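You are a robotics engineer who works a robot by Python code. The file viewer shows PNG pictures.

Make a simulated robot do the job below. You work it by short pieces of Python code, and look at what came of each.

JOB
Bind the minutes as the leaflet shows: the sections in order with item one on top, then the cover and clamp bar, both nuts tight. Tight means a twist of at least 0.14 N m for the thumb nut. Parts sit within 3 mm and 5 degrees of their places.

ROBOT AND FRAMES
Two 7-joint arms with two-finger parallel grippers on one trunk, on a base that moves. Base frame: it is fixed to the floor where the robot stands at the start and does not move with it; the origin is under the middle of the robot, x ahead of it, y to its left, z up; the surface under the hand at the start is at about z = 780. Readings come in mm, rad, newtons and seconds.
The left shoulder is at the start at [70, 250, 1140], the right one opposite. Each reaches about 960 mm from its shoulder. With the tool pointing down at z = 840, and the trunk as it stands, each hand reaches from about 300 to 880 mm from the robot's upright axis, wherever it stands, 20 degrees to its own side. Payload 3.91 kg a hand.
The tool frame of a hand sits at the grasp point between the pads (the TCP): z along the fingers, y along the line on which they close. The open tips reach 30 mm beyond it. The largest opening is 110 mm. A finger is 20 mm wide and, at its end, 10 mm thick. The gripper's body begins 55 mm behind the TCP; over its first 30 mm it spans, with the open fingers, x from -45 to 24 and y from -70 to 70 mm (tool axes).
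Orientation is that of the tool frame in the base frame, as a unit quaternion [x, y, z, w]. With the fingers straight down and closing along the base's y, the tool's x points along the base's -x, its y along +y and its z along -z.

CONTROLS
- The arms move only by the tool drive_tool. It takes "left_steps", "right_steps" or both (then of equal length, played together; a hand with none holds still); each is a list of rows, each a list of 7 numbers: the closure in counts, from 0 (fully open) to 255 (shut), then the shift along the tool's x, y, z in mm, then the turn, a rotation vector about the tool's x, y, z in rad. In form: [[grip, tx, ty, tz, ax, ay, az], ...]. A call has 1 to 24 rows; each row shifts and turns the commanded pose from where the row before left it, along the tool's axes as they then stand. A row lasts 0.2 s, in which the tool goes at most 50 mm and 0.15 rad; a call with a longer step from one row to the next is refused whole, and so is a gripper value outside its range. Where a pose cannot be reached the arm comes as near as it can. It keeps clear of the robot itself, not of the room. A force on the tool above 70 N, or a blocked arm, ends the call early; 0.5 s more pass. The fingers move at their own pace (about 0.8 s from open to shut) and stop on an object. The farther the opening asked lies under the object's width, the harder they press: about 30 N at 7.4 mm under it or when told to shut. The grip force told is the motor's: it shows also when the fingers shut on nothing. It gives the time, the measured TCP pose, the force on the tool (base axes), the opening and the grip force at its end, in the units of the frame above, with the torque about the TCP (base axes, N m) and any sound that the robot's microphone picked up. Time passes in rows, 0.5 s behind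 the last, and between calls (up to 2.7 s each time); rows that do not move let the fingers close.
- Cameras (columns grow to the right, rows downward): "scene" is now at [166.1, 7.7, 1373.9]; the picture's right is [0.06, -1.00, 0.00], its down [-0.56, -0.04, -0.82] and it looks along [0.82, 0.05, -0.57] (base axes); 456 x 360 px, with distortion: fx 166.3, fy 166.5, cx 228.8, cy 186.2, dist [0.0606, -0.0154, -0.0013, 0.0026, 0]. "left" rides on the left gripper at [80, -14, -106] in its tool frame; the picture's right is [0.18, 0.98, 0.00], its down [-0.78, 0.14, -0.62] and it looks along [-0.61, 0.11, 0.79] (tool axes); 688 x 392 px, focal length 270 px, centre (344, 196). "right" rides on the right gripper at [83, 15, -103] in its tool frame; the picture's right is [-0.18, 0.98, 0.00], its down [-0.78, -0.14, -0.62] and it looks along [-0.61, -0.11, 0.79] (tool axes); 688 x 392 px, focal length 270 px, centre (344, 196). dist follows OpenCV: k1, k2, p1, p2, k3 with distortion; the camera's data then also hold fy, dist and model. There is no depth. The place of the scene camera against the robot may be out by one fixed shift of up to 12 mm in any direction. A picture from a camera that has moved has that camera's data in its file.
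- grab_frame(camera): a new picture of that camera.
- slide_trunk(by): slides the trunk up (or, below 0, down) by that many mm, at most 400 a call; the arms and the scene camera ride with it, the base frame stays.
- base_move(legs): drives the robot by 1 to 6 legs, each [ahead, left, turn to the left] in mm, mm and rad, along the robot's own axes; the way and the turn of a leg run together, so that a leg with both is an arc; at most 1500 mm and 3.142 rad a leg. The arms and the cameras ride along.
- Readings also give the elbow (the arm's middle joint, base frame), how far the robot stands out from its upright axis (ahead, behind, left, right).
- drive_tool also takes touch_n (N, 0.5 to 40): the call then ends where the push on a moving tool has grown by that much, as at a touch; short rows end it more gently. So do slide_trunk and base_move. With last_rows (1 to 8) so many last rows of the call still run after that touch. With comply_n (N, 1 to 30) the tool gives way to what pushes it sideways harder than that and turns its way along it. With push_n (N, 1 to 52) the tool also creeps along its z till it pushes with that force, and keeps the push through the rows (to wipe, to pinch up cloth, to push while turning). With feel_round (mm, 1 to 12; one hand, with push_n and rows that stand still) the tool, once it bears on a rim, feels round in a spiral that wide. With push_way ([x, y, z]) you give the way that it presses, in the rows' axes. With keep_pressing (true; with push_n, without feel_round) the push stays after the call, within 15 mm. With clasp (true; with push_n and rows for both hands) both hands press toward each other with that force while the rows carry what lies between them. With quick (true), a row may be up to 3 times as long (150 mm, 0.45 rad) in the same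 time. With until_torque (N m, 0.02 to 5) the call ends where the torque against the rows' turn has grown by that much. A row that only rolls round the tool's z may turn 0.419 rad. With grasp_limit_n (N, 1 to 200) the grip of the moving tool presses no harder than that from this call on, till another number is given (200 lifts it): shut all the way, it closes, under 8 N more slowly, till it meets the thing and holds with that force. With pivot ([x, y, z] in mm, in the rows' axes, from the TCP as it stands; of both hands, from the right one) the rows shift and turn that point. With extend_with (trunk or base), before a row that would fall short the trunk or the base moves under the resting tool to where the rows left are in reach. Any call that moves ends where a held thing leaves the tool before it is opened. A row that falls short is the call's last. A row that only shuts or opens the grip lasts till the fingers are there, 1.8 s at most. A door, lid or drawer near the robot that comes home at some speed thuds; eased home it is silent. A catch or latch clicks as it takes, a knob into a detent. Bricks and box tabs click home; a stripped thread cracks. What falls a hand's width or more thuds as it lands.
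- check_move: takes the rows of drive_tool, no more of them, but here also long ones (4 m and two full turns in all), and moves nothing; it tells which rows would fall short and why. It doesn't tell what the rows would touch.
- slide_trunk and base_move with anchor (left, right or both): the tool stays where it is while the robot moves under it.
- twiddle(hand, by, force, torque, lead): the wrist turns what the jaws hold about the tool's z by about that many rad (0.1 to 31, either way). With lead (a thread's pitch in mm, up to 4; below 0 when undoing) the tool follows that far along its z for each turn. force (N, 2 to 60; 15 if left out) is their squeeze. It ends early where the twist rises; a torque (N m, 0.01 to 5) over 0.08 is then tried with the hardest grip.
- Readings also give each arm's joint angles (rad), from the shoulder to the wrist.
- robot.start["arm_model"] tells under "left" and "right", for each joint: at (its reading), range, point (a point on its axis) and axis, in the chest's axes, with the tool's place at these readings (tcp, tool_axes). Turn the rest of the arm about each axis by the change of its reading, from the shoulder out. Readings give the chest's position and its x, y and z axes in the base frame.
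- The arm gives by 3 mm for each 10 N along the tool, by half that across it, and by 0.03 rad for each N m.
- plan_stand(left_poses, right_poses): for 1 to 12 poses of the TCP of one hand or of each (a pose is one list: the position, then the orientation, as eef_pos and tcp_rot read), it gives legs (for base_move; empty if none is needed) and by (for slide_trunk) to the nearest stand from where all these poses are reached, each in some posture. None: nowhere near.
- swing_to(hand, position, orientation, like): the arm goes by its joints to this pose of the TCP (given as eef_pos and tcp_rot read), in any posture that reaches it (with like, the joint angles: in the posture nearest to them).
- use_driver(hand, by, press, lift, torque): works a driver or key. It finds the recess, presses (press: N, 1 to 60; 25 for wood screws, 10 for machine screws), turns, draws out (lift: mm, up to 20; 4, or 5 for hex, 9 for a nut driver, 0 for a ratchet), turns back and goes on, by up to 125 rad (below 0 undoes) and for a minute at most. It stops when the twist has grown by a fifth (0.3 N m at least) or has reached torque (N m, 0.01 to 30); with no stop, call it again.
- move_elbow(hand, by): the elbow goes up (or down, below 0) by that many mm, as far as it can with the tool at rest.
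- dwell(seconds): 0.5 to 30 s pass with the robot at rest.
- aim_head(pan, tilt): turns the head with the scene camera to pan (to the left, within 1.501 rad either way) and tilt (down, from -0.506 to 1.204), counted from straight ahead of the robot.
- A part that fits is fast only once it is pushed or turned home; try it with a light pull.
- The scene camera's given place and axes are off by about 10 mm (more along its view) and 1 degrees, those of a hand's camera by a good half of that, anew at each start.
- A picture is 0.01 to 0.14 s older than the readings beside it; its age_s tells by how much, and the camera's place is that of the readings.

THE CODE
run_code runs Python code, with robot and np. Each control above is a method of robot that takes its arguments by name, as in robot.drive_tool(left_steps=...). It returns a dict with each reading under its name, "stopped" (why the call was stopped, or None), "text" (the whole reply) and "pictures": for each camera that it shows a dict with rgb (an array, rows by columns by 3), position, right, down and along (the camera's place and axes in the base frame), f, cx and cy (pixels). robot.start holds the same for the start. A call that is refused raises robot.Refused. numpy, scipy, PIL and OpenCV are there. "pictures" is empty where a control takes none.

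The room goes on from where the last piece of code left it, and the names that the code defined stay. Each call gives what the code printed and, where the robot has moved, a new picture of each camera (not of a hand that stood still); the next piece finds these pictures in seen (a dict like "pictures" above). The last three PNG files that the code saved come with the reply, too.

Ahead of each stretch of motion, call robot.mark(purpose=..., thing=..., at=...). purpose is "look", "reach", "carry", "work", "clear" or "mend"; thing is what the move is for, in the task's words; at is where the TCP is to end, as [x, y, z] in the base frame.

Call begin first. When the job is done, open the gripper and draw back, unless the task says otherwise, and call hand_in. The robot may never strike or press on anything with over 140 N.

Request:
begin()

```text
The code runs in /workdir/runs/start0.
time_s: 0.0
left_eef_pos: [551.6, 301.8, 1125.2]
left_tcp_rot: [0.0, 1.0, 0.0, -0.001]
left_force: [-0.7, -0.2, -0.8]
left_ft_torque: [-0.04, 0.01, 0.01]
left_grip_width: 110.3
left_finger_force: 0.1
left_joint angles: [1.607, 0.909, -1.14, 1.794, 1.702, -2.011, 0.92]
left_elbow: [329.0, 555.0, 1158.2]
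right_eef_pos: [477.9, -148.2, 1042.0]
right_tcp_rot: [0.001, 1.0, 0.0, -0.001]
right_force: [0.4, -0.2, 0.1]
right_ft_torque: [0.01, 0.0, 0.0]
right_grip_width: 109.9
right_finger_force: 0.1
right_joint angles: [1.344, 0.637, -1.03, 2.075, -1.543, 2.011, -1.747]
right_elbow: [395.0, -474.9, 1074.4]
trunk travel left (down, up): [-575.0, 365.0]
robot x, y, heading: [-3.6, -1.7, -0.002]
stands out: [609.0, 290.0, 638.0, 556.0]
chest position: [4.0, 0.5, 1139.6]
chest axes: [[1.0, 0.0, -0.0039], [0.0, 1.0, -0.0005], [0.0039, 0.0005, 1.0]]
head pan, tilt: [0.063, 0.597]
at 0 s; pictures: scene, right, left
```

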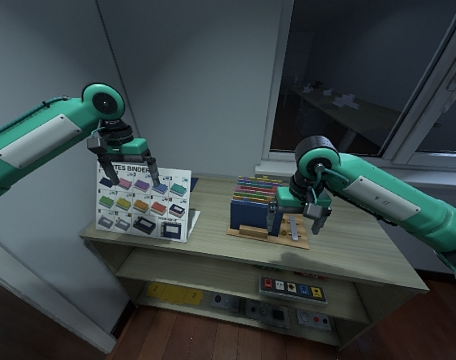

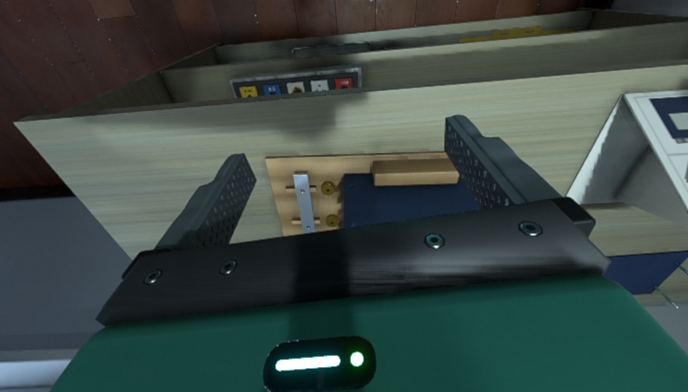

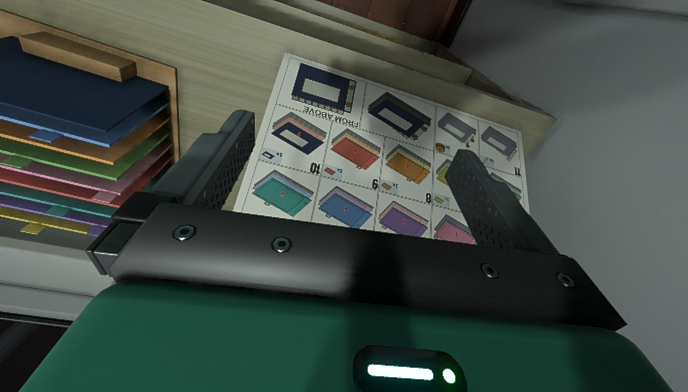

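```python
import numpy as np, cv2
from PIL import Image
print(robot.start.keys())
P=robot.start['pictures']
for k,v in P.items():
    print(k,{a:(b if a!='rgb' else b.shape) for a,b in v.items()})
def save(img,name,box=None,s=3,gain=1.0,rot=0):
    a=np.asarray(img)
    if box: a=a[box[1]:box[3],box[0]:box[2]]
    a=cv2.resize(a,None,fx=s,fy=s,interpolation=cv2.INTER_CUBIC)
    if gain!=1: a=(255*(a/255.)**(1/gain)).clip(0,255).astype(np.uint8)
    if rot: a=np.ascontiguousarray(np.rot90(a,rot))
    Image.fromarray(a).save(name)
save(P['scene']['rgb'],'a.png',(70,140,340,270),5,1.4)
save(P['left']['rgb'],'b.png',(230,40,560,260),4,1.3,2)
save(P['left']['rgb'],'c.png',(0,20,220,260),4,1.4,2)
print(robot.start['arm_model'])
```

```text
dict_keys(['stopped', 'text', 'time_s', 'left_eef_pos', 'left_tcp_rot', 'left_force', 'left_ft_torque', 'left_grip_width', 'left_finger_force', 'left_joint angles', 'left_elbow', 'right_eef_pos', 'right_tcp_rot', 'right_force', 'right_ft_torque', 'right_grip_width', 'right_finger_force', 'right_joint angles', 'right_elbow', 'trunk travel left (down, up)', 'robot x, y, heading', 'stands out', 'chest position', 'chest axes', 'head pan, tilt', 'pictures', 'arm_model'])
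scene {'position': array([ 166.1,    7.7, 1373.9]), 'right': array([ 6.31e-02, -9.98e-01,  3.00e-04]), 'down': array([-0.5641, -0.0359, -0.8249]), 'along': array([ 0.8233,  0.0519, -0.5652]), 'f': 166.3, 'cx': 228.8, 'cy': 186.2, 'fy': 166.5, 'dist': array([ 0.0606, -0.0154, -0.0013,  0.0026,  0.    ]), 'model': 'radial', 'age_s': 0.039, 'rgb': (360, 456, 3)}
right {'position': array([ 395.1, -131.8, 1144.9]), 'right': array([ 0.1783,  0.9839, -0.001 ]), 'down': array([ 0.7761, -0.1399,  0.6149]), 'along': array([ 0.605 , -0.1104, -0.7885]), 'f': 269.9, 'cx': 344.0, 'cy': 196.0, 'age_s': 0.05, 'rgb': (392, 688, 3)}
left {'position': array([ 472.4,  287.7, 1232.8]), 'right': array([-1.789e-01,  9.839e-01, -1.000e-04]), 'down': array([0.7764, 0.1412, 0.6143]), 'along': array([ 0.6044,  0.1097, -0.7891]), 'f': 269.9, 'cx': 344.0, 'cy': 196.0, 'age_s': 0.04, 'rgb': (392, 688, 3)}
{'left': {'at': [1.60692, 0.90949, -1.13935, 1.79437, 1.70152, -2.01114, 0.91909], 'range': [[-1.15192, 2.96706], [-0.40143, 2.56563], [-2.56563, 2.56563], [0.03491, 2.51327], [-2.86234, 2.86234], [-2.00713, 2.00713], [-3.00197, 3.00197]], 'point': [[65.6, 173.8, 0.7], [65.6, 249.4, 0.7], [139.2, 344.1, 3.7], [325.0, 553.9, 19.6], [404.7, 481.7, 72.9], [542.2, 300.8, 181.0], [542.5, 300.8, 126.0]], 'axis': [[0.0, -1.0, -0.0005], [-0.04, -0.0005, 0.9992], [-0.6136, -0.7892, -0.0249], [0.366, -0.2563, -0.8946], [-0.5462, 0.7192, -0.4295], [-0.7947, -0.6069, -0.0056], [-0.0066, -0.0006, 1.0]], 'slides': [False, False, False, False, False, False, False], 'tcp': [543.4, 300.9, -9.0], 'tool_axes': [[-1.0, -0.0005, -0.0066], [-0.0005, 1.0, 0.0006], [0.0066, 0.0006, -1.0]]}, 'right': {'at': [1.34425, 0.63757, -1.03009, 2.07485, -1.54217, 2.01062, -1.74795], 'range': [[-1.15192, 2.96706], [-0.40143, 2.56563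], [-2.56563, 2.56563], [0.03491, 2.51327], [-2.86234, 2.86234], [-2.00713, 2.00713], [-3.00197, 3.00197]], 'point': [[65.6, -175.0, 0.5], [65.6, -250.6, 0.5], [159.6, -322.0, -20.9], [391.3, -474.8, -62.9], [429.5, -373.2, -11.6], [468.9, -149.1, 95.8], [469.3, -149.1, 40.8]], 'axis': [[0.0, -1.0, -0.0005], [-0.2209, 0.0005, -0.9753], [0.7837, -0.5951, -0.1778], [-0.1094, -0.4141, 0.9036], [0.1567, 0.8905, 0.4271], [-0.9843, 0.1764, -0.0067], [0.0068, 0.0002, -1.0]], 'slides': [False, False, False, False, False, False, False], 'tcp': [470.2, -149.1, -94.2], 'tool_axes': [[-1.0, 0.0003, -0.0068], [0.0003, 1.0, 0.0002], [0.0068, 0.0002, -1.0]]}}
at 0 s; pictures: a.png, b.png, c.png
```

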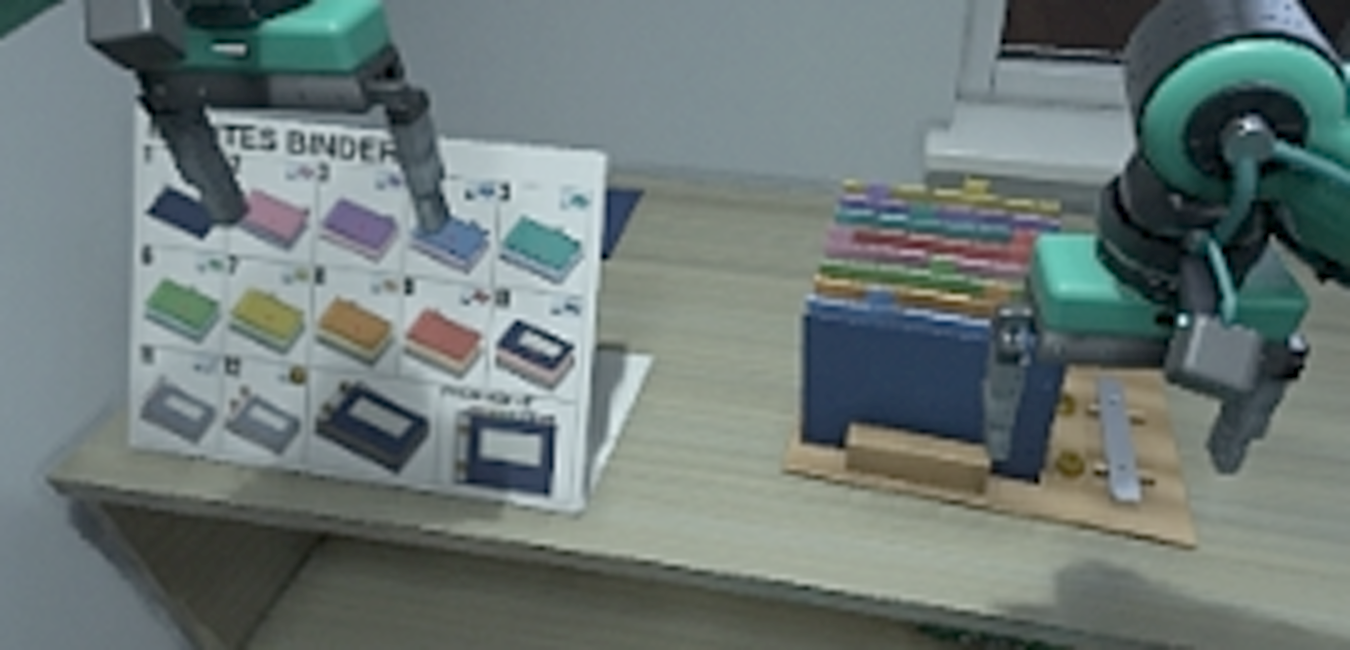

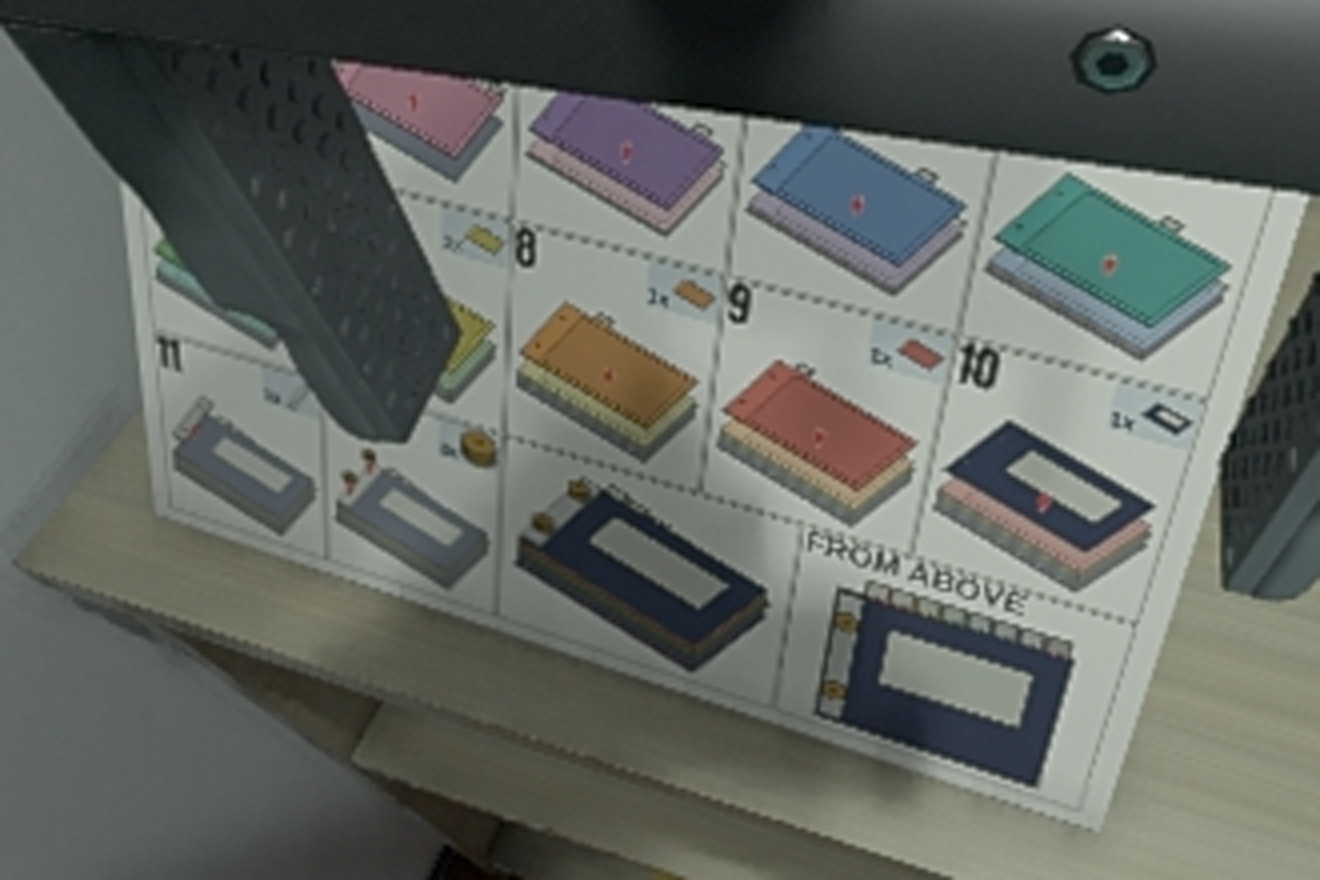

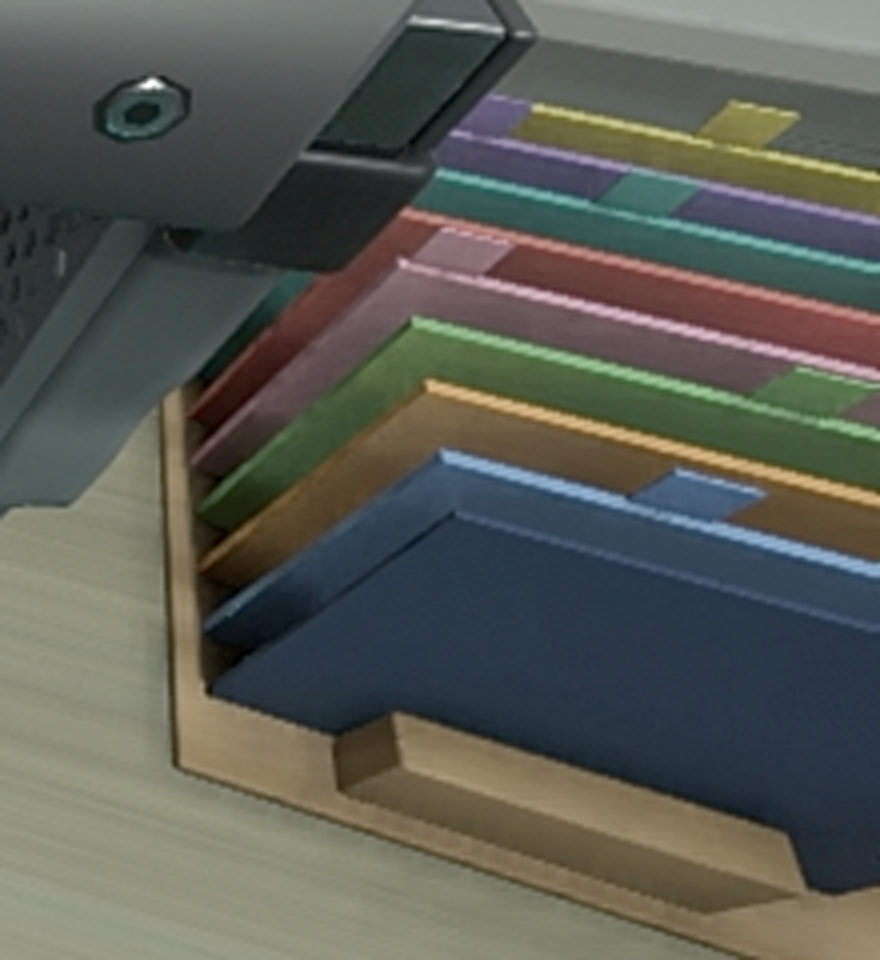

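```python
from scipy.spatial.transform import Rotation as Rot
np.set_printoptions(precision=2,suppress=True,linewidth=160)
def ray(c,u,v):
    if 'dist' in c and c.get('dist') is not None:
        K=np.array([[c['f'],0,c['cx']],[0,c['fy'],c['cy']],[0,0,1]])
        x,y=cv2.undistortPoints(np.array([[[u,v]]],float),K,np.array(c['dist'],float))[0,0]
    else:
        x,y=(u-c['cx'])/c['f'],(v-c['cy'])/c['f']
    d=x*np.array(c['right'])+y*np.array(c['down'])+np.array(c['along'])
    return np.array(c['position'],float),d/np.linalg.norm(d)
def onz(c,u,v,z):
    o,d=ray(c,u,v); return o+d*(z-o[2])/d[2]
def proj(c,p):
    p=np.atleast_2d(np.array(p,float))-np.array(c['position'])
    x=p@c['right'];y=p@c['down'];z=p@c['along']
    x=x/z;y=y/z
    if 'dist' in c and c.get('dist') is not None:
        k1,k2,p1,p2,k3=c['dist'];r2=x*x+y*y
        g=1+k1*r2+k2*r2*r2+k3*r2**3
        x,y=x*g+2*p1*x*y+p2*(r2+2*x*x),y*g+p1*(r2+2*y*y)+2*p2*x*y
        return np.c_[c['cx']+c['f']*x,c['cy']+c['fy']*y].squeeze()
    return np.c_[c['cx']+c['f']*x,c['cy']+c['f']*y].squeeze()
def tri(obs):
    A=np.zeros((3,3));b=np.zeros(3)
    rs=[ray(c,u,v) for c,u,v in obs]
    for o,d in rs:
        M=np.eye(3)-np.outer(d,d);A+=M;b+=M@o
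    p=np.linalg.solve(A,b)
    return p,[round(float(np.linalg.norm(np.cross(p-o,d))),1) for o,d in rs]
S=P['scene'];L=P['left'];Rr=P['right']
for n,(u,v) in dict(tableFL=(80,235),tableFR=(429,290),trayFL=(226.6,234),trayFR=(309,249),leafFL=(96,229),leafFR=(186.5,242.4),navy=(198.5,178),leafBR=(200.5,211)).items():
    print(n,onz(S,u,v,780))
for n,(u,v) in dict(tableFR=(14,119),trayFR=(265,157),leafFR=(625,93),navy1=(634,295),navy2=(655,293)).items():
    print('R',n,onz(Rr,u,v,780))
for n,(u,v) in dict(tableFL=(556,119),trayFL=(176,68),leafFR=(285,53),leafFL=(521,131)).items():
    print('L',n,onz(L,u,v,780))
save(Rr['rgb'],'a.png',(250,130,490,250),5,1.4,2)
save(Rr['rgb'],'b.png',(540,60,688,340),4,1.6,2)
save(S['rgb'],'c.png',(0,0,456,360),3,1.6)
```

```text
tableFL [617.59 680.98 780.  ]
tableFR [ 483.97 -612.07  780.  ]
trayFL [656.18  48.47 780.  ]
trayFR [ 605.98 -287.    780.  ]
leafFL [652.78 637.7  780.  ]
leafFR [602.4  213.85 780.  ]
navy [1116.32  274.08  780.  ]
leafBR [795.14 194.36 780.  ]
R tableFR [ 457.86 -614.5   780.  ]
R trayFR [ 578.44 -289.14  780.  ]
R leafFR [571.26 212.85 780.  ]
R navy1 [1094.62  447.52  780.  ]
R navy2 [1094.13  492.59  780.  ]
L tableFL [586.2  683.13 780.  ]
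L trayFL [618.06  48.93 780.  ]
L leafFR [566.71 214.49 780.  ]
L leafFL [617.4  636.05 780.  ]
at 0 s; pictures: a.png, b.png, c.png
```

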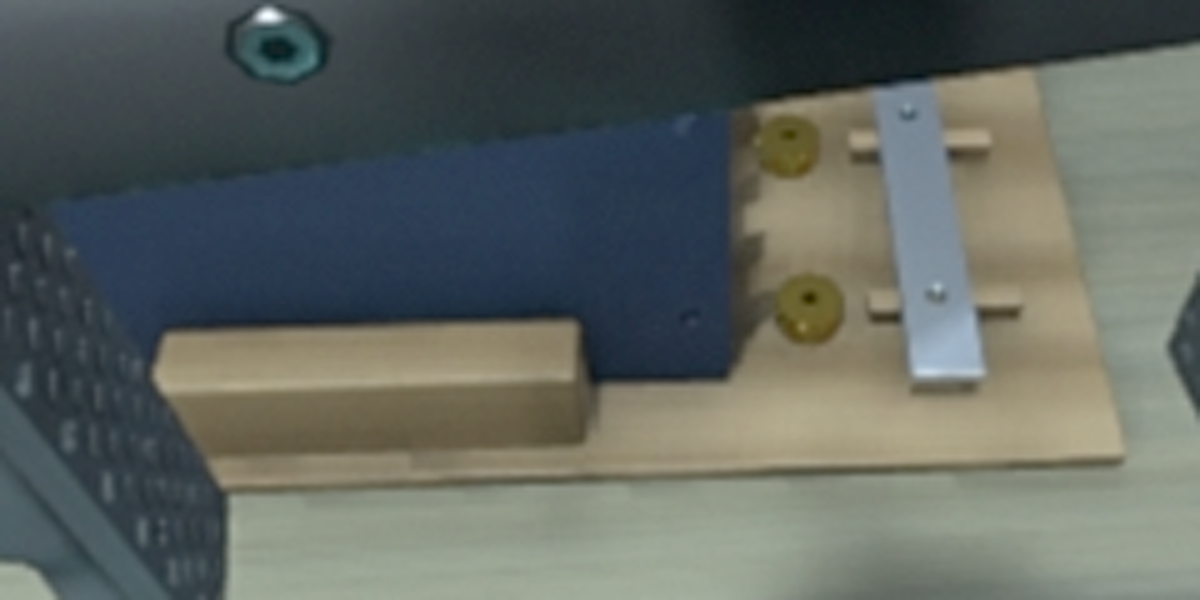

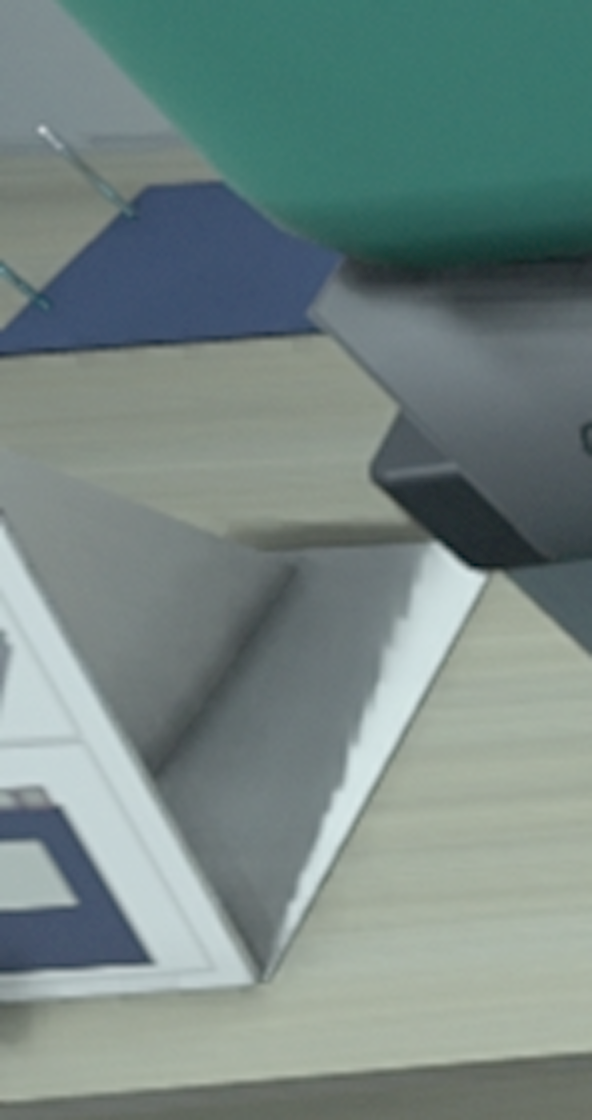

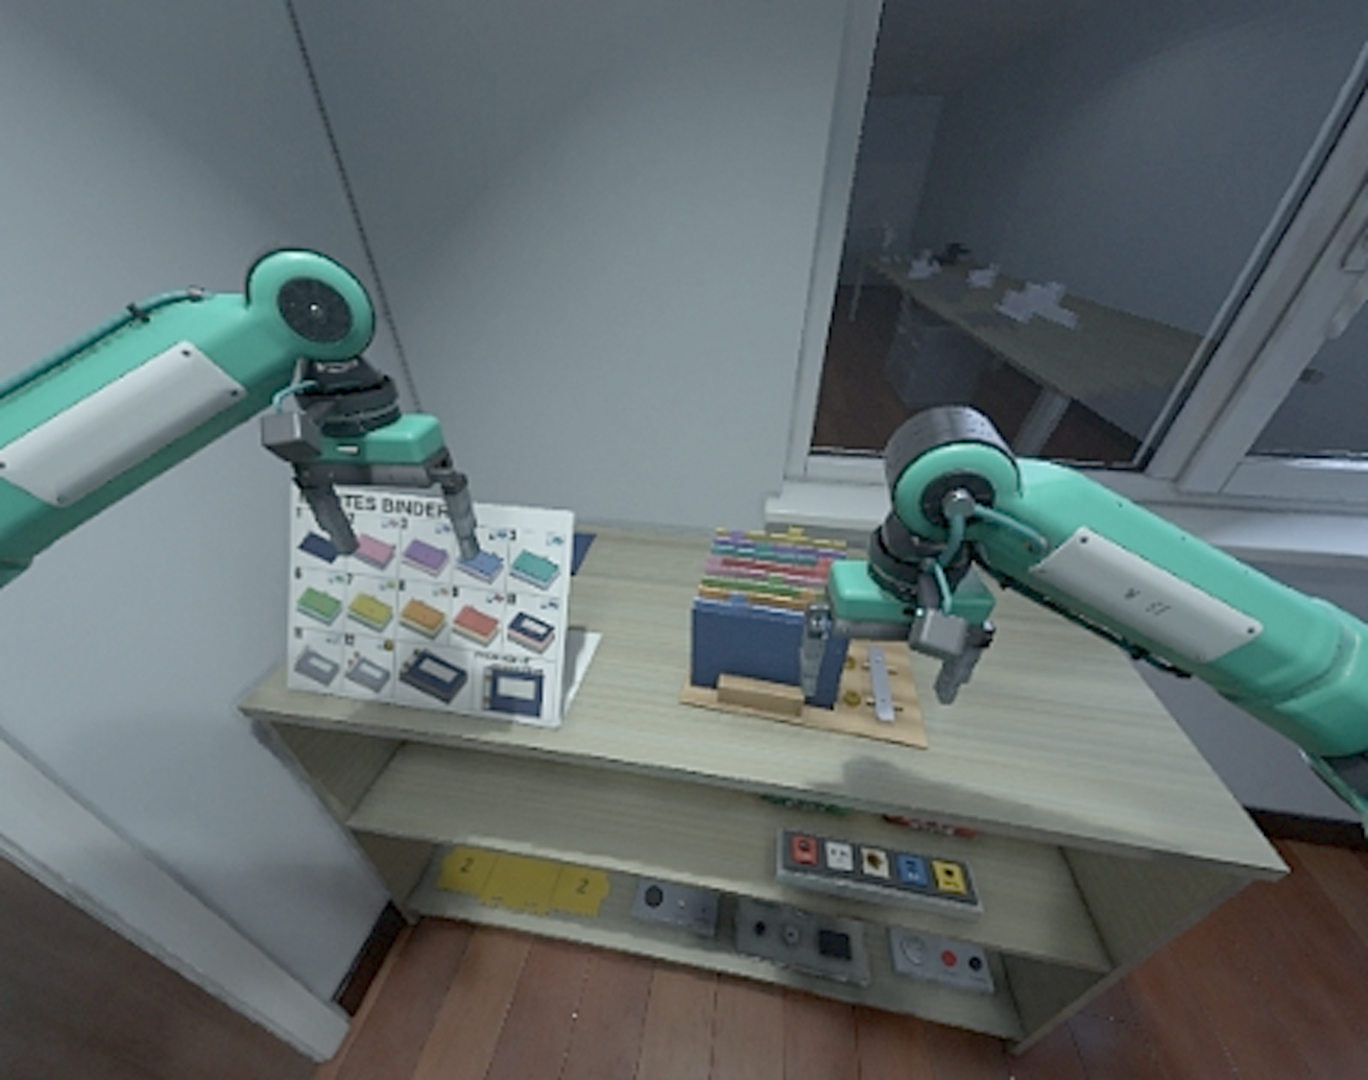

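```python
def top_above(c,p,u,v):
    o,d=ray(c,u,v)
    t=((p[:2]-o[:2])@d[:2])/(d[:2]@d[:2]); return o+t*d
f=lambda x,y:(688-x/4-.5,340-y/4-.5)
p1=onz(Rr,*f(135,215),783);p2=onz(Rr,*f(47,307),783)
print(p1,p2,np.linalg.norm(p1-p2),top_above(Rr,p1,*f(43,130)))
print('corner',onz(Rr,*f(148,186),783),'front edge',onz(Rr,*f(0,354),783),onz(Rr,*f(320,333),783),'back',onz(Rr,*f(225,181),783))
print('wall foot',onz(Rr,*f(0,152),780),onz(Rr,*f(190,145),780))
print('leaf foot back',onz(Rr,*f(430,543),780),onz(Rr,*f(497,570),780), onz(Rr,*f(263,980),780))
g=lambda x,y:(490-x/5-.5,250-y/5-.5)
for n,(x,y,z) in dict(nut1=(810,298,795),nut2=(790,135,795),barh1=(937,293,800),barh2=(908,110,800),barc1=(910,378,800),barc2=(985,375,800),covBR=(730,378,785),trayFR=(1123,460,785)).items(): print(n,onz(Rr,*g(x,y),z))
h=lambda x,y:(220-x/4-.5,260-y/4-.5)
cb=onz(L,*h(212,692),785);print('cover BL',cb,top_above(L,cb,*h(457,512)))
for n,a,b in [('blue',(205,635),(443,452)),('orange',(200,572),(428,382)),('green',(197,513),(414,320)),('pink',(193,465),(400,260)),('red',(190,417),(403,210))]:
    cb=onz(L,*h(*a),785);print(n,cb,top_above(L,cb,*h(*b)))
s=lambda x,y:(70+x/5-.5,140+y/5-.5)
o,d=ray(S,*s(606,152));
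for z in (950,1000,1050): print('leaf top R',o+d*(z-o[2])/d[2])
```

```text
[1055.42  469.49  783.  ] [971.78 472.28 783.  ] 83.68044657893323 [1054.45  470.54  835.48]
corner [1086.51  477.03  783.  ] front edge [934.34 474.55 783.  ] [923.53 322.61 783.  ] back [1084.25  434.87  783.  ]
wall foot [1149.11  590.22  780.  ] [1137.24  479.24  780.  ]
leaf foot back [765.42 220.89 780.  ] [744.09 187.34 780.  ] [572.63 209.49 780.  ]
nut1 [ 646.54 -204.8   795.  ]
nut2 [ 718.5  -213.36  795.  ]
barh1 [ 637.69 -244.11  800.  ]
barh2 [ 718.4  -256.13  800.  ]
barc1 [ 607.84 -227.21  800.  ]
barc2 [ 604.83 -250.02  800.  ]
covBR [ 627.26 -175.03  785.  ]
trayFR [ 576.73 -287.44  785.  ]
cover BL [647.97  31.23 785.  ] [655.01  36.34 936.69]
blue [671.36  29.12 785.  ] [675.97  32.8  935.76]
orange [699.25  25.47 785.  ] [702.41  28.27 935.06]
green [727.43  21.07 785.  ] [729.27  22.84 932.94]
pink [751.77  17.94 785.  ] [754.31  20.62 934.5 ]
red [777.7   14.16 785.  ] [777.31  13.72 936.19]
leaf top R [921.48 255.66 950.  ]
leaf top R [ 832.38  226.41 1000.  ]
leaf top R [ 743.28  197.16 1050.  ]
at 0 s; pictures: none, as the robot has not moved
```

```python
t3=lambda x,y:(x/3-.33,y/3-.33)
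for n,(x,y,z) in dict(base1=(408,925,0),base2=(350,1020,0),door=(322,1062,0),doorb=(345,1035,0),tblFLfoot=(412,922,0),tblFRfoot=(1017,1055,0),wallR=(1270,835,0),wallR2=(1365,850,0),tback1=(600,530,780),tback2=(700,540,780)).items(): print(n,onz(S,*t3(x,y),z))
# triangulate a few points for scene camera bias
print(tri([(S,80,235),(L,556,119)]),tri([(S,429,290),(Rr,14,119)]),tri([(Rr,625,93),(L,285,53)]))
AM=robot.start['arm_model']
def fk(hand,q,full=False):
    m=AM[hand];R=np.eye(3);t=np.zeros(3);pts=[];axs=[]
    for i in range(7):
        p=np.array(m['point'][i]);a=np.array(m['axis'][i]);a=a/np.linalg.norm(a)
        pts.append(R@p+t);axs.append(R@a)
        Ri=Rot.from_rotvec(a*(q[i]-m['at'][i])).as_matrix()
        t=R@(p-Ri@p)+t;R=R@Ri
    tcp=R@np.array(m['tcp'])+t;Rt=R@np.array(m['tool_axes']).T
    return (tcp,Rt,np.array(pts),np.array(axs)) if full else (tcp,Rt)
for h_ in ('left','right'):
    print(h_,fk(h_,robot.start[h_+'_joint angles'],True)[2])
    print(fk(h_,np.zeros(7),True))
import inspect
print([m for m in dir(robot) if not m.startswith('_')])
print(robot.start['text'])
```

```text
base1 [631.22 687.61   0.  ]
base2 [467.4  717.92   0.  ]
door [405.91 733.96   0.  ]
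doorb [445.28 713.86   0.  ]
tblFLfoot [637.33 681.52   0.  ]
tblFRfoot [ 504.19 -611.04    0.  ]
wallR [  991.82 -1458.8      0.  ]
wallR2 [  968.62 -1661.99     0.  ]
tback1 [1138.45  270.68  780.  ]
tback2 [1110.14   39.02  780.  ]
(array([572.99, 623.31, 839.03]), [6.8, 6.8]) (array([ 450.82, -548.62,  835.06]), [4.6, 4.6]) (array([569.22, 213.72, 779.11]), [2.3, 2.3])
left [[ 65.6  173.8    0.7 ]
 [ 65.6  249.4    0.7 ]
 [139.25 344.06   3.71]
 [325.15 553.77  19.62]
 [404.87 481.54  72.85]
 [542.4  300.59 180.83]
 [542.66 300.59 125.83]]
(array([  69.3 ,  250.03, -959.19]), array([[-1.,  0.,  0.],
       [ 0.,  1.,  0.],
       [-0.,  0., -1.]]), array([[  65.6 ,  173.8 ,    0.7 ],
       [  65.56,  249.4 ,    0.74],
       [  66.03,  249.49, -119.24],
       [  87.12,  249.65, -399.14],
       [  67.58,  249.72, -517.56],
       [  68.58,  249.96, -769.19],
       [  68.78,  249.93, -824.19]]), array([[ 0., -1., -0.],
       [ 1., -0.,  0.],
       [-0., -0.,  1.],
       [-0., -1., -0.],
       [-0., -0.,  1.],
       [-0., -1., -0.],
       [-0., -0.,  1.]]))
right [[  65.6  -175.      0.5 ]
 [  65.6  -250.6     0.5 ]
 [ 159.63 -321.95  -20.93]
 [ 391.41 -474.61  -63.01]
 [ 429.55 -373.    -11.69]
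 [ 468.81 -148.89   95.74]
 [ 469.24 -148.91   40.74]]
(array([  69.4 , -250.19, -959.47]), array([[-1.,  0.,  0.],
       [ 0.,  1.,  0.],
       [-0.,  0., -1.]]), array([[  65.6 , -175.  ,    0.5 ],
       [  65.64, -250.6 ,    0.47],
       [  66.02, -250.54, -119.5 ],
       [  87.15, -250.35, -399.41],
       [  67.58, -250.39, -517.86],
       [  68.65, -250.28, -769.47],
       [  68.88, -250.23, -824.47]]), array([[ 0., -1., -0.],
       [-1.,  0., -0.],
       [ 0.,  0., -1.],
       [-0., -1., -0.],
       [ 0.,  0., -1.],
       [ 0., -1., -0.],
       [ 0.,  0., -1.]]))
['Refused', 'start']
time_s: 0.0
left_eef_pos: [551.6, 301.8, 1125.2]
left_tcp_rot: [0.0, 1.0, 0.0, -0.001]
left_force: [-0.7, -0.2, -0.8]
left_ft_torque: [-0.04, 0.01, 0.01]
left_grip_width: 110.3
left_finger_force: 0.1
left_joint angles: [1.607, 0.909, -1.14, 1.794, 1.702, -2.011, 0.92]
left_elbow: [329.0, 555.0, 1158.2]
right_eef_pos: [477.9, -148.2, 1042.0]
right_tcp_rot: [0.001, 1.0, 0.0, -0.001]
right_force: [0.4, -0.2, 0.1]
right_ft_torque: [0.01, 0.0, 0.0]
right_grip_width: 109.9
right_finger_force: 0.1
right_joint angles: [1.344, 0.637, -1.03, 2.075, -1.543, 2.011, -1.747]
right_elbow: [395.0, -474.9, 1074.4]
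trunk travel left (down, up): [-575.0, 365.0]
robot x, y, heading: [-3.6, -1.7, -0.002]
stands out: [609.0, 290.0, 638.0, 556.0]
chest position: [4.0, 0.5, 1139.6]
chest axes: [[1.0, 0.0, -0.0039], [0.0, 1.0, -0.0005], [0.0039, 0.0005, 1.0]]
head pan, tilt: [0.063, 0.597]
at 0 s; pictures: none, as the robot has not moved
```

```python
from scipy.optimize import least_squares
TH=np.radians(-5.65)
RT=Rot.from_euler('z',TH).as_matrix()   # table frame -> base frame
def T2B(p): return RT@np.array(p,float)
def B2T(p): return RT.T@np.array(p,float)
def Rz(a): return Rot.from_euler('z',a).as_matrix()
def toolR(z,y=None,x=None):
    z=np.array(z,float);z/=np.linalg.norm(z)
    if y is not None:
        y=np.array(y,float);y-=z*(y@z);y/=np.linalg.norm(y);x=np.cross(y,z)
    else:
        x=np.array(x,float);x-=z*(x@z);x/=np.linalg.norm(x);y=np.cross(z,x)
    return np.c_[x,y,z]
def chest(st):  # st = (x,y,heading,z) base frame
    return np.array([st[0],st[1],st[3]])+Rz(st[2])@np.array([7.6,2.2,0]),Rz(st[2])
def armpts(hand,q,st):
    c,Rc=chest(st);t,R,pts,_=fk(hand,q,True)
    return c+Rc@t,Rc@R,pts@Rc.T+c
def ik(hand,p,R,st,q0,w=0.02,elbow=None):
    lo,hi=np.array(AM[hand]['range']).T
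    q0=np.clip(q0,lo+1e-3,hi-1e-3)
    def r(q):
        t,Rt,pts=armpts(hand,q,st)
        e=[(t-p)/10,Rot.from_matrix(Rt@R.T).as_rotvec()*30,w*(q-q0)]
        if elbow is not None: e.append((pts[3]-elbow)/3000)
        return np.concatenate(e)
    s=least_squares(r,q0,bounds=(lo,hi),max_nfev=80)
    t,Rt,pts=armpts(hand,s.x,st)
    return s.x,np.linalg.norm(t-p)+200*Rot.from_matrix(Rt@R.T).magnitude(),pts
def boxd(P_,lo,hi): 
    return np.linalg.norm(np.maximum(np.maximum(np.array(lo)-P_,P_-np.array(hi)),0),axis=1)
LF=np.array([[546+(715-546)*s_,y_,780+(1050-780)*s_] for s_ in np.linspace(0,1,22) for y_ in np.linspace(268,695,30)]+[[x_,y_,z_] for x_ in (715,740) for y_ in np.linspace(290,690,20) for z_ in np.linspace(780,1000,12)])
def clear(pts,t=None,Rt=None):
    S_=[];r_=[]
    for a,b,ra,rb in [(pts[1],pts[3],70,70),(pts[3],pts[5],70,55),(pts[5],pts[6],55,50)]:
        for s_ in np.linspace(0,1,14): S_.append(a+(b-a)*s_);r_.append(ra+(rb-ra)*s_)
    if t is not None:
        for l,r in [((83,0,-103),30),((-10,45,-75),35),((-10,-45,-75),35),((0,0,-110),45)]: S_.append(t+Rt@np.array(l));r_.append(r)
    S_=np.array(S_)@RT;r_=np.array(r_)
    d=dict(leaf=(np.linalg.norm(S_[:,None]-LF[None],axis=2).min(1)-r_).min(),rack=(boxd(S_,(620,-130,780),(875,105,952))-r_).min(),
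           table=(boxd(S_,(516,-566,0),(1084,737,780))-r_).min(),back=(1080-S_[:,0]-r_).min(),lwall=(745-S_[:,1]-r_).min())
    return {k:int(v) for k,v in d.items()}
def stT(X,Y,hd,z):
    p=T2B([X,Y,0]);return (p[0],p[1],TH+np.radians(hd),z)
q0={h_:np.array(robot.start[h_+'_joint angles']) for h_ in ('left','right')}
pp=T2B([962,570,825])
for hand,stands in (('left',[(190,30,-25,1300),(190,100,-20,1300),(190,100,-30,1350),(190,60,-15,1250)]),('right',[(190,280,20,1250),(190,300,35,1300),(190,330,30,1300)])):
  for s_ in stands:
    st=stT(*s_)
    for beta in (0,30,50):
        b=np.radians(beta);R=toolR(T2B([0,np.sin(b),-np.cos(b)]),x=T2B([0,-1,0]))
        q,e,pts=ik(hand,pp,R,st,q0[hand])
        print(hand,s_,beta,'err %.0f'%e,q,'reach %.0f'%np.linalg.norm(pts[5]-pts[1]),B2T(pts[3]).round(),clear(pts,pp,R))
R=toolR([0,0,-1],x=T2B([0,-1,0]));qq=Rot.from_matrix(R).as_quat()
for kw in ('left_poses','right_poses'):
    try: print(robot.plan_stand(**{kw:[list(pp)+list(qq)]})['text'])
    except Exception as e: print(e)
```

```text
left (190, 30, -25, 1300) 0 err 0 [ 0.8   1.13 -1.24  0.6   1.72 -1.11  1.39] reach 747 [ 639.  490. 1177.] {'leaf': 15, 'rack': 330, 'table': 84, 'back': 38, 'lwall': 119}
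left (190, 30, -25, 1300) 30 err 0 [ 0.89  1.13 -1.46  0.84  1.13 -1.13  1.95] reach 719 [ 647.  484. 1185.] {'leaf': 14, 'rack': 322, 'table': 62, 'back': 38, 'lwall': 168}
left (190, 30, -25, 1300) 50 err 0 [ 0.91  1.03 -1.57  0.81  0.83 -1.29  2.17] reach 723 [ 663.  454. 1164.] {'leaf': -3, 'rack': 270, 'table': 17, 'back': 38, 'lwall': 191}
left (190, 100, -20, 1300) 0 err 0 [ 0.89  1.03 -1.24  0.78  1.53 -1.15  1.62] reach 728 [ 624.  565. 1167.] {'leaf': 6, 'rack': 361, 'table': 84, 'back': 38, 'lwall': 109}
left (190, 100, -20, 1300) 30 err 0 [ 0.83  0.95 -1.16  0.9   0.85 -1.34  2.  ] reach 710 [ 631.  542. 1141.] {'leaf': -17, 'rack': 322, 'table': 62, 'back': 38, 'lwall': 132}
left (190, 100, -20, 1300) 50 err 0 [ 0.91  0.85 -1.39  0.83  0.65 -1.46  2.17] reach 720 [ 653.  506. 1134.] {'leaf': -24, 'rack': 275, 'table': 17, 'back': 38, 'lwall': 169}
left (190, 100, -30, 1350) 0 err 0 [ 0.65  1.18 -1.26  0.74  1.78 -0.97  1.54] reach 732 [ 655.  541. 1220.] {'leaf': 43, 'rack': 361, 'table': 84, 'back': 38, 'lwall': 119}
left (190, 100, -30, 1350) 30 err 0 [ 0.79  1.12 -1.48  0.89  1.14 -1.09  2.11] reach 713 [ 674.  518. 1219.] {'leaf': 42, 'rack': 322, 'table': 62, 'back': 38, 'lwall': 157}
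left (190, 100, -30, 1350) 50 err 0 [ 0.82  1.   -1.57  0.81  0.87 -1.29  2.3 ] reach 723 [ 689.  479. 1192.] {'leaf': 23, 'rack': 274, 'table': 17, 'back': 38, 'lwall': 191}
left (190, 60, -15, 1250) 0 err 0 [ 1.04  0.97 -1.29  0.71  1.5  -1.25  1.54] reach 736 [ 613.  538. 1134.] {'leaf': -17, 'rack': 347, 'table': 84, 'back': 38, 'lwall': 119}
left (190, 60, -15, 1250) 30 err 0 [ 0.86  0.88 -0.95  0.88  0.69 -1.44  1.84] reach 714 [ 606.  517. 1085.] {'leaf': -59, 'rack': 322, 'table': 62, 'back': 38, 'lwall': 158}
left (190, 60, -15, 1250) 50 err 0 [ 1.01  0.83 -1.39  0.84  0.61 -1.49  2.06] reach 719 [ 633.  494. 1103.] {'leaf': -48, 'rack': 274, 'table': 17, 'back': 38, 'lwall': 180}
right (190, 280, 20, 1250) 0 err 165 [ 1.52 -0.03 -2.29  0.99 -1.57  0.81 -3.  ] reach 697 [ 709.  232. 1217.] {'leaf': 14, 'rack': 217, 'table': 84, 'back': 38, 'lwall': 130}
right (190, 280, 20, 1250) 30 err 126 [ 1.52  0.08 -2.37  1.06 -1.57  0.24 -3.  ] reach 684 [ 724.  193. 1217.] {'leaf': 22, 'rack': 189, 'table': 62, 'back': 38, 'lwall': 168}
right (190, 280, 20, 1250) 50 err 3 [ 1.2  -0.13 -2.49  0.1  -2.86 -0.87 -1.6 ] reach 771 [ 664.  254. 1093.] {'leaf': -46, 'rack': 134, 'table': 17, 'back': 38, 'lwall': 191}
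right (190, 300, 35, 1300) 0 err 121 [ 1.5   0.3  -2.36  1.11 -1.57  0.73 -3.  ] reach 676 [ 767.  275. 1259.] {'leaf': 57, 'rack': 273, 'table': 84, 'back': 38, 'lwall': 130}
right (190, 300, 35, 1300) 30 err 89 [ 1.51  0.39 -2.49  1.18 -1.57  0.11 -3.  ] reach 662 [ 779.  237. 1264.] {'leaf': 66, 'rack': 235, 'table': 62, 'back': 38, 'lwall': 168}
right (190, 300, 35, 1300) 50 err 0 [ 1.31  0.41 -2.33  0.77 -2.76 -0.53 -1.91] reach 729 [ 768.  225. 1192.] {'leaf': 63, 'rack': 179, 'table': 17, 'back': 38, 'lwall': 191}
right (190, 330, 30, 1300) 0 err 127 [ 1.51  0.22 -2.39  1.11 -1.57  0.71 -3.  ] reach 675 [ 754.  282. 1263.] {'leaf': 51, 'rack': 279, 'table': 84, 'back': 38, 'lwall': 130}
right (190, 330, 30, 1300) 30 err 96 [ 1.52  0.31 -2.52  1.18 -1.57  0.08 -3.  ] reach 663 [ 765.  245. 1266.] {'leaf': 59, 'rack': 239, 'table': 62, 'back': 38, 'lwall': 168}
right (190, 330, 30, 1300) 50 err 0 [ 1.3   0.33 -2.34  0.71 -2.79 -0.58 -1.89] reach 735 [ 752.  235. 1187.] {'leaf': 51, 'rack': 182, 'table': 17, 'back': 38, 'lwall': 191}
legs: [[225.0, 225.0, 0.0], [0.0, 0.0, -0.524]]
by: 0.0
legs: [[225.0, 300.0, 0.0], [0.0, 0.0, 1.047]]
by: 0.0
at 0 s; pictures: scene
```

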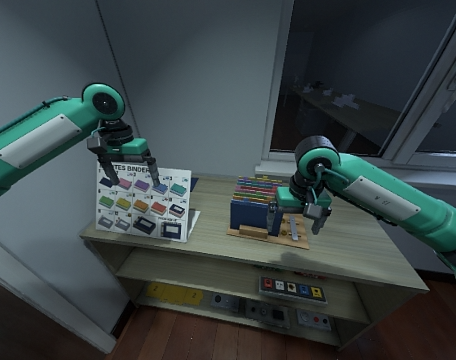

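```python
last=robot.start
def show(r,keys=('stopped','time_s')):
    global last
    last=r
    print(r['text'])
robot.mark(purpose='reach',thing='binder back with the posts',at=[1013,473,900])
r=robot.slide_trunk(by=240);last=r
r=robot.aim_head(pan=0.55,tilt=1.05);show(r)
c=robot.grab_frame(camera='scene');print(c.keys())
S1=c['pictures']['scene'];save(S1['rgb'],'a.png',None,3,1.5)
```

```text
time_s: 4.8
left_eef_pos: [551.8, 302.3, 1365.5]
left_tcp_rot: [0.0, 1.0, 0.0, -0.001]
left_force: [0.0, -0.5, -1.2]
left_ft_torque: [-0.02, 0.01, -0.01]
left_grip_width: 110.3
left_finger_force: 0.1
left_joint angles: [1.597, 0.911, -1.131, 1.799, 1.698, -2.012, 0.922]
left_elbow: [328.8, 556.8, 1398.6]
right_eef_pos: [478.7, -147.8, 1282.5]
right_tcp_rot: [0.001, 1.0, 0.0, -0.001]
right_force: [-0.2, 0.4, 0.1]
right_ft_torque: [0.0, -0.02, 0.03]
right_grip_width: 109.9
right_finger_force: 0.0
right_joint angles: [1.337, 0.637, -1.026, 2.077, -1.546, 2.014, -1.747]
right_elbow: [396.9, -472.3, 1314.6]
trunk travel left (down, up): [-815.0, 125.0]
robot x, y, heading: [-3.6, -1.7, -0.002]
stands out: [609.0, 290.0, 639.0, 555.0]
chest position: [5.9, 0.3, 1381.8]
chest axes: [[1.0, 0.0, -0.0039], [0.0, 1.0, -0.0005], [0.0039, 0.0005, 1.0]]
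head pan, tilt: [0.548, 1.049]
dict_keys(['stopped', 'text', 'taken', 'pictures'])
at 5 s; pictures: scene, right, left, a.png
```

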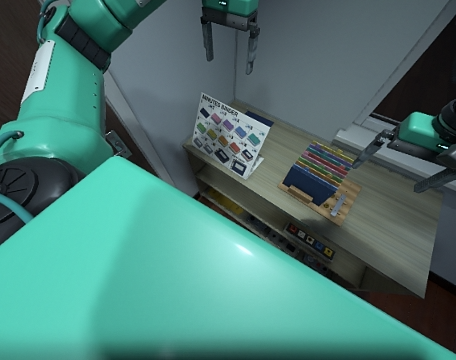

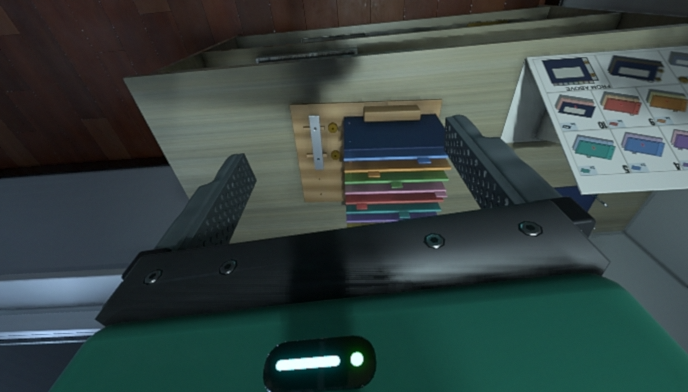

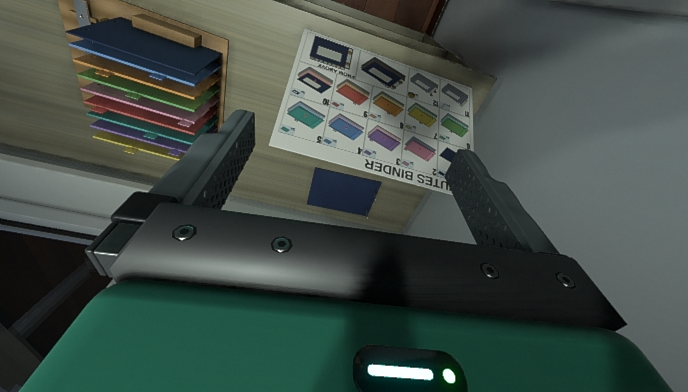

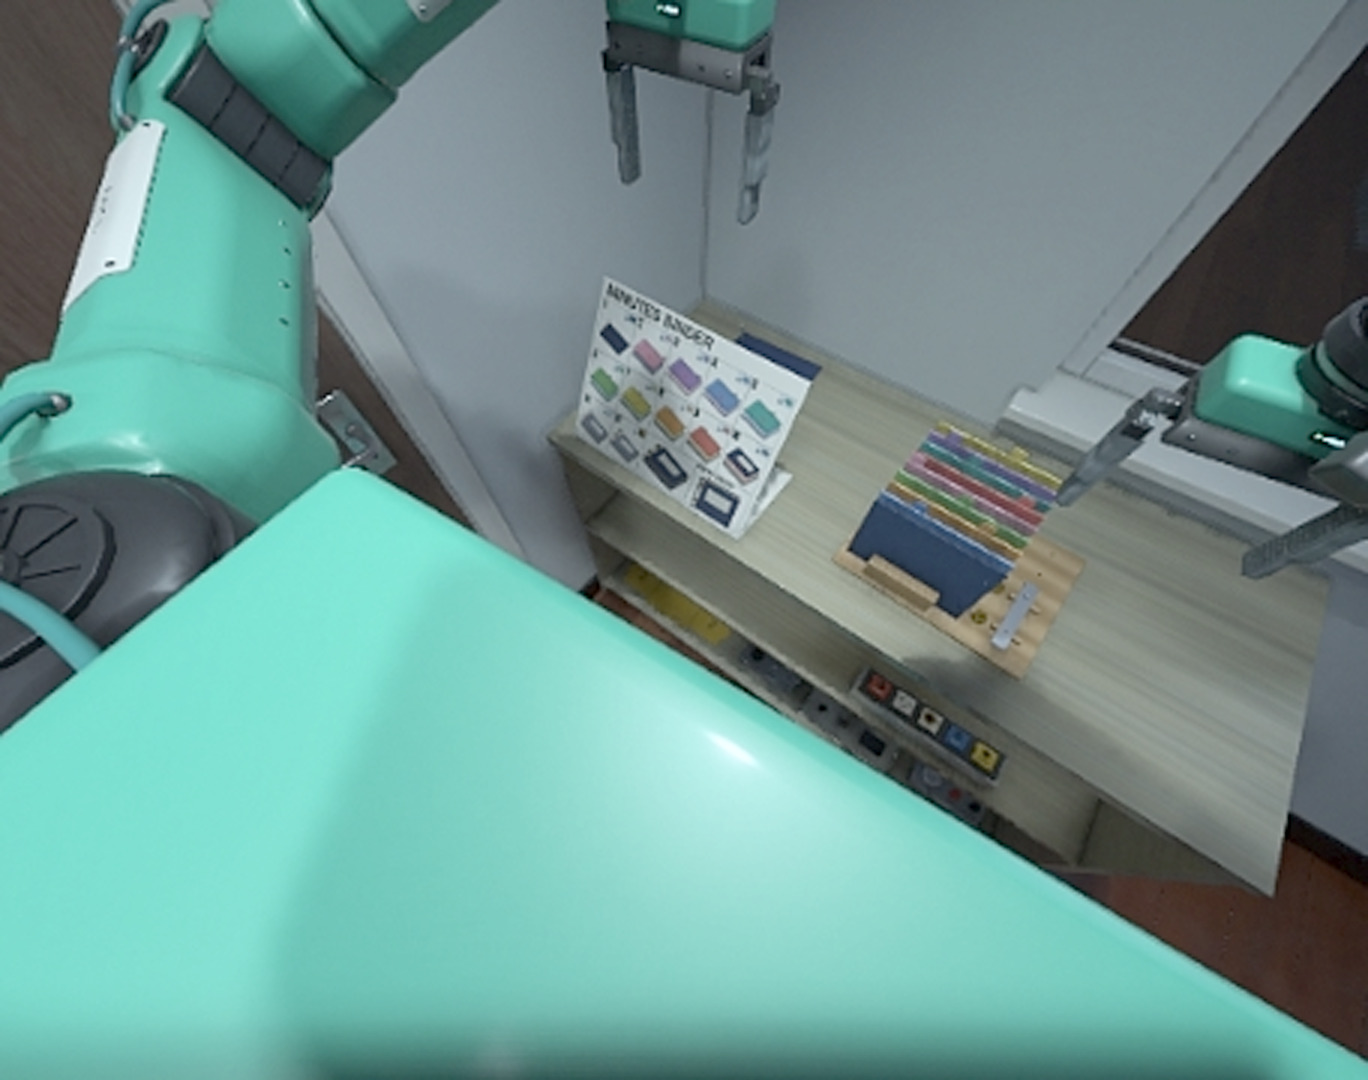

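```python
L2=seen['left'];R2=seen['right']
save(L2['rgb'],'a.png',(260,20,490,230),6,1.4,2)
save(R2['rgb'],'b.png',(280,90,460,235),7,1.4,2)
save(R2['rgb'],'c.png',(490,40,688,240),5,1.4,2)
print('leaf top R',B2T(tri([(L2,269,145.5),(R2,581,193.5)])[0]),tri([(L2,269,145.5),(R2,581,193.5)])[1])
print('leaf bot R',B2T(tri([(L2,304.5,28),(R2,527,57),(L,285,53),(Rr,625,93)])[0]))
for hd in (0,):
  for tgt in [(1050,570),(1100,300),(1100,0),(1120,-200),(1150,-400)]:
    for kw in ('left_poses','right_poses'):
        R=toolR([0,0,-1],x=[-1,0,0]);qq=Rot.from_matrix(R).as_quat()
        t=robot.plan_stand(**{kw:[list(T2B([*tgt,825]))+list(qq)]})
        lg=t.get('legs');print(tgt,kw,lg,t.get('by'),None if not lg else B2T([lg[0][0]-3.6,lg[0][1]-1.7,0]))
```

```text
leaf top R [ 696.69  265.63 1039.66] [3.1, 3.1]
leaf bot R [544.12 268.59 779.67]
(1050, 570) left_poses [[225.0, 300.0, 0.0], [0.0, 0.0, -1.047]] -300.0 [190.96 318.65   0.  ]
(1050, 570) right_poses [[225.0, 375.0, 0.0], [0.0, 0.0, 1.047]] -300.0 [183.57 393.28   0.  ]
(1100, 300) left_poses [[225.0, 75.0, 0.0], [0.0, 0.0, -1.047]] -300.0 [213.11  94.74   0.  ]
(1100, 300) right_poses [[225.0, 225.0, 0.0], [0.0, 0.0, 1.047]] -300.0 [198.34 244.01   0.  ]
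(1100, 0) left_poses [[225.0, -75.0, 0.0], [0.0, 0.0, -1.047]] -300.0 [227.88 -54.53   0.  ]
(1100, 0) right_poses [[225.0, 0.0, 0.0], [0.0, 0.0, 1.047]] -300.0 [220.49  20.11   0.  ]
(1120, -200) left_poses [[225.0, -75.0, 0.0], [0.0, 0.0, -1.571]] -300.0 [227.88 -54.53   0.  ]
(1120, -200) right_poses [[225.0, -75.0, 0.0], [0.0, 0.0, 1.047]] -300.0 [227.88 -54.53   0.  ]
(1150, -400) left_poses [[600.0, -975.0, 0.0]] 0.0 [ 689.66 -913.24    0.  ]
(1150, -400) right_poses None None None
at 5 s; pictures: scene, a.png, b.png, c.png
```

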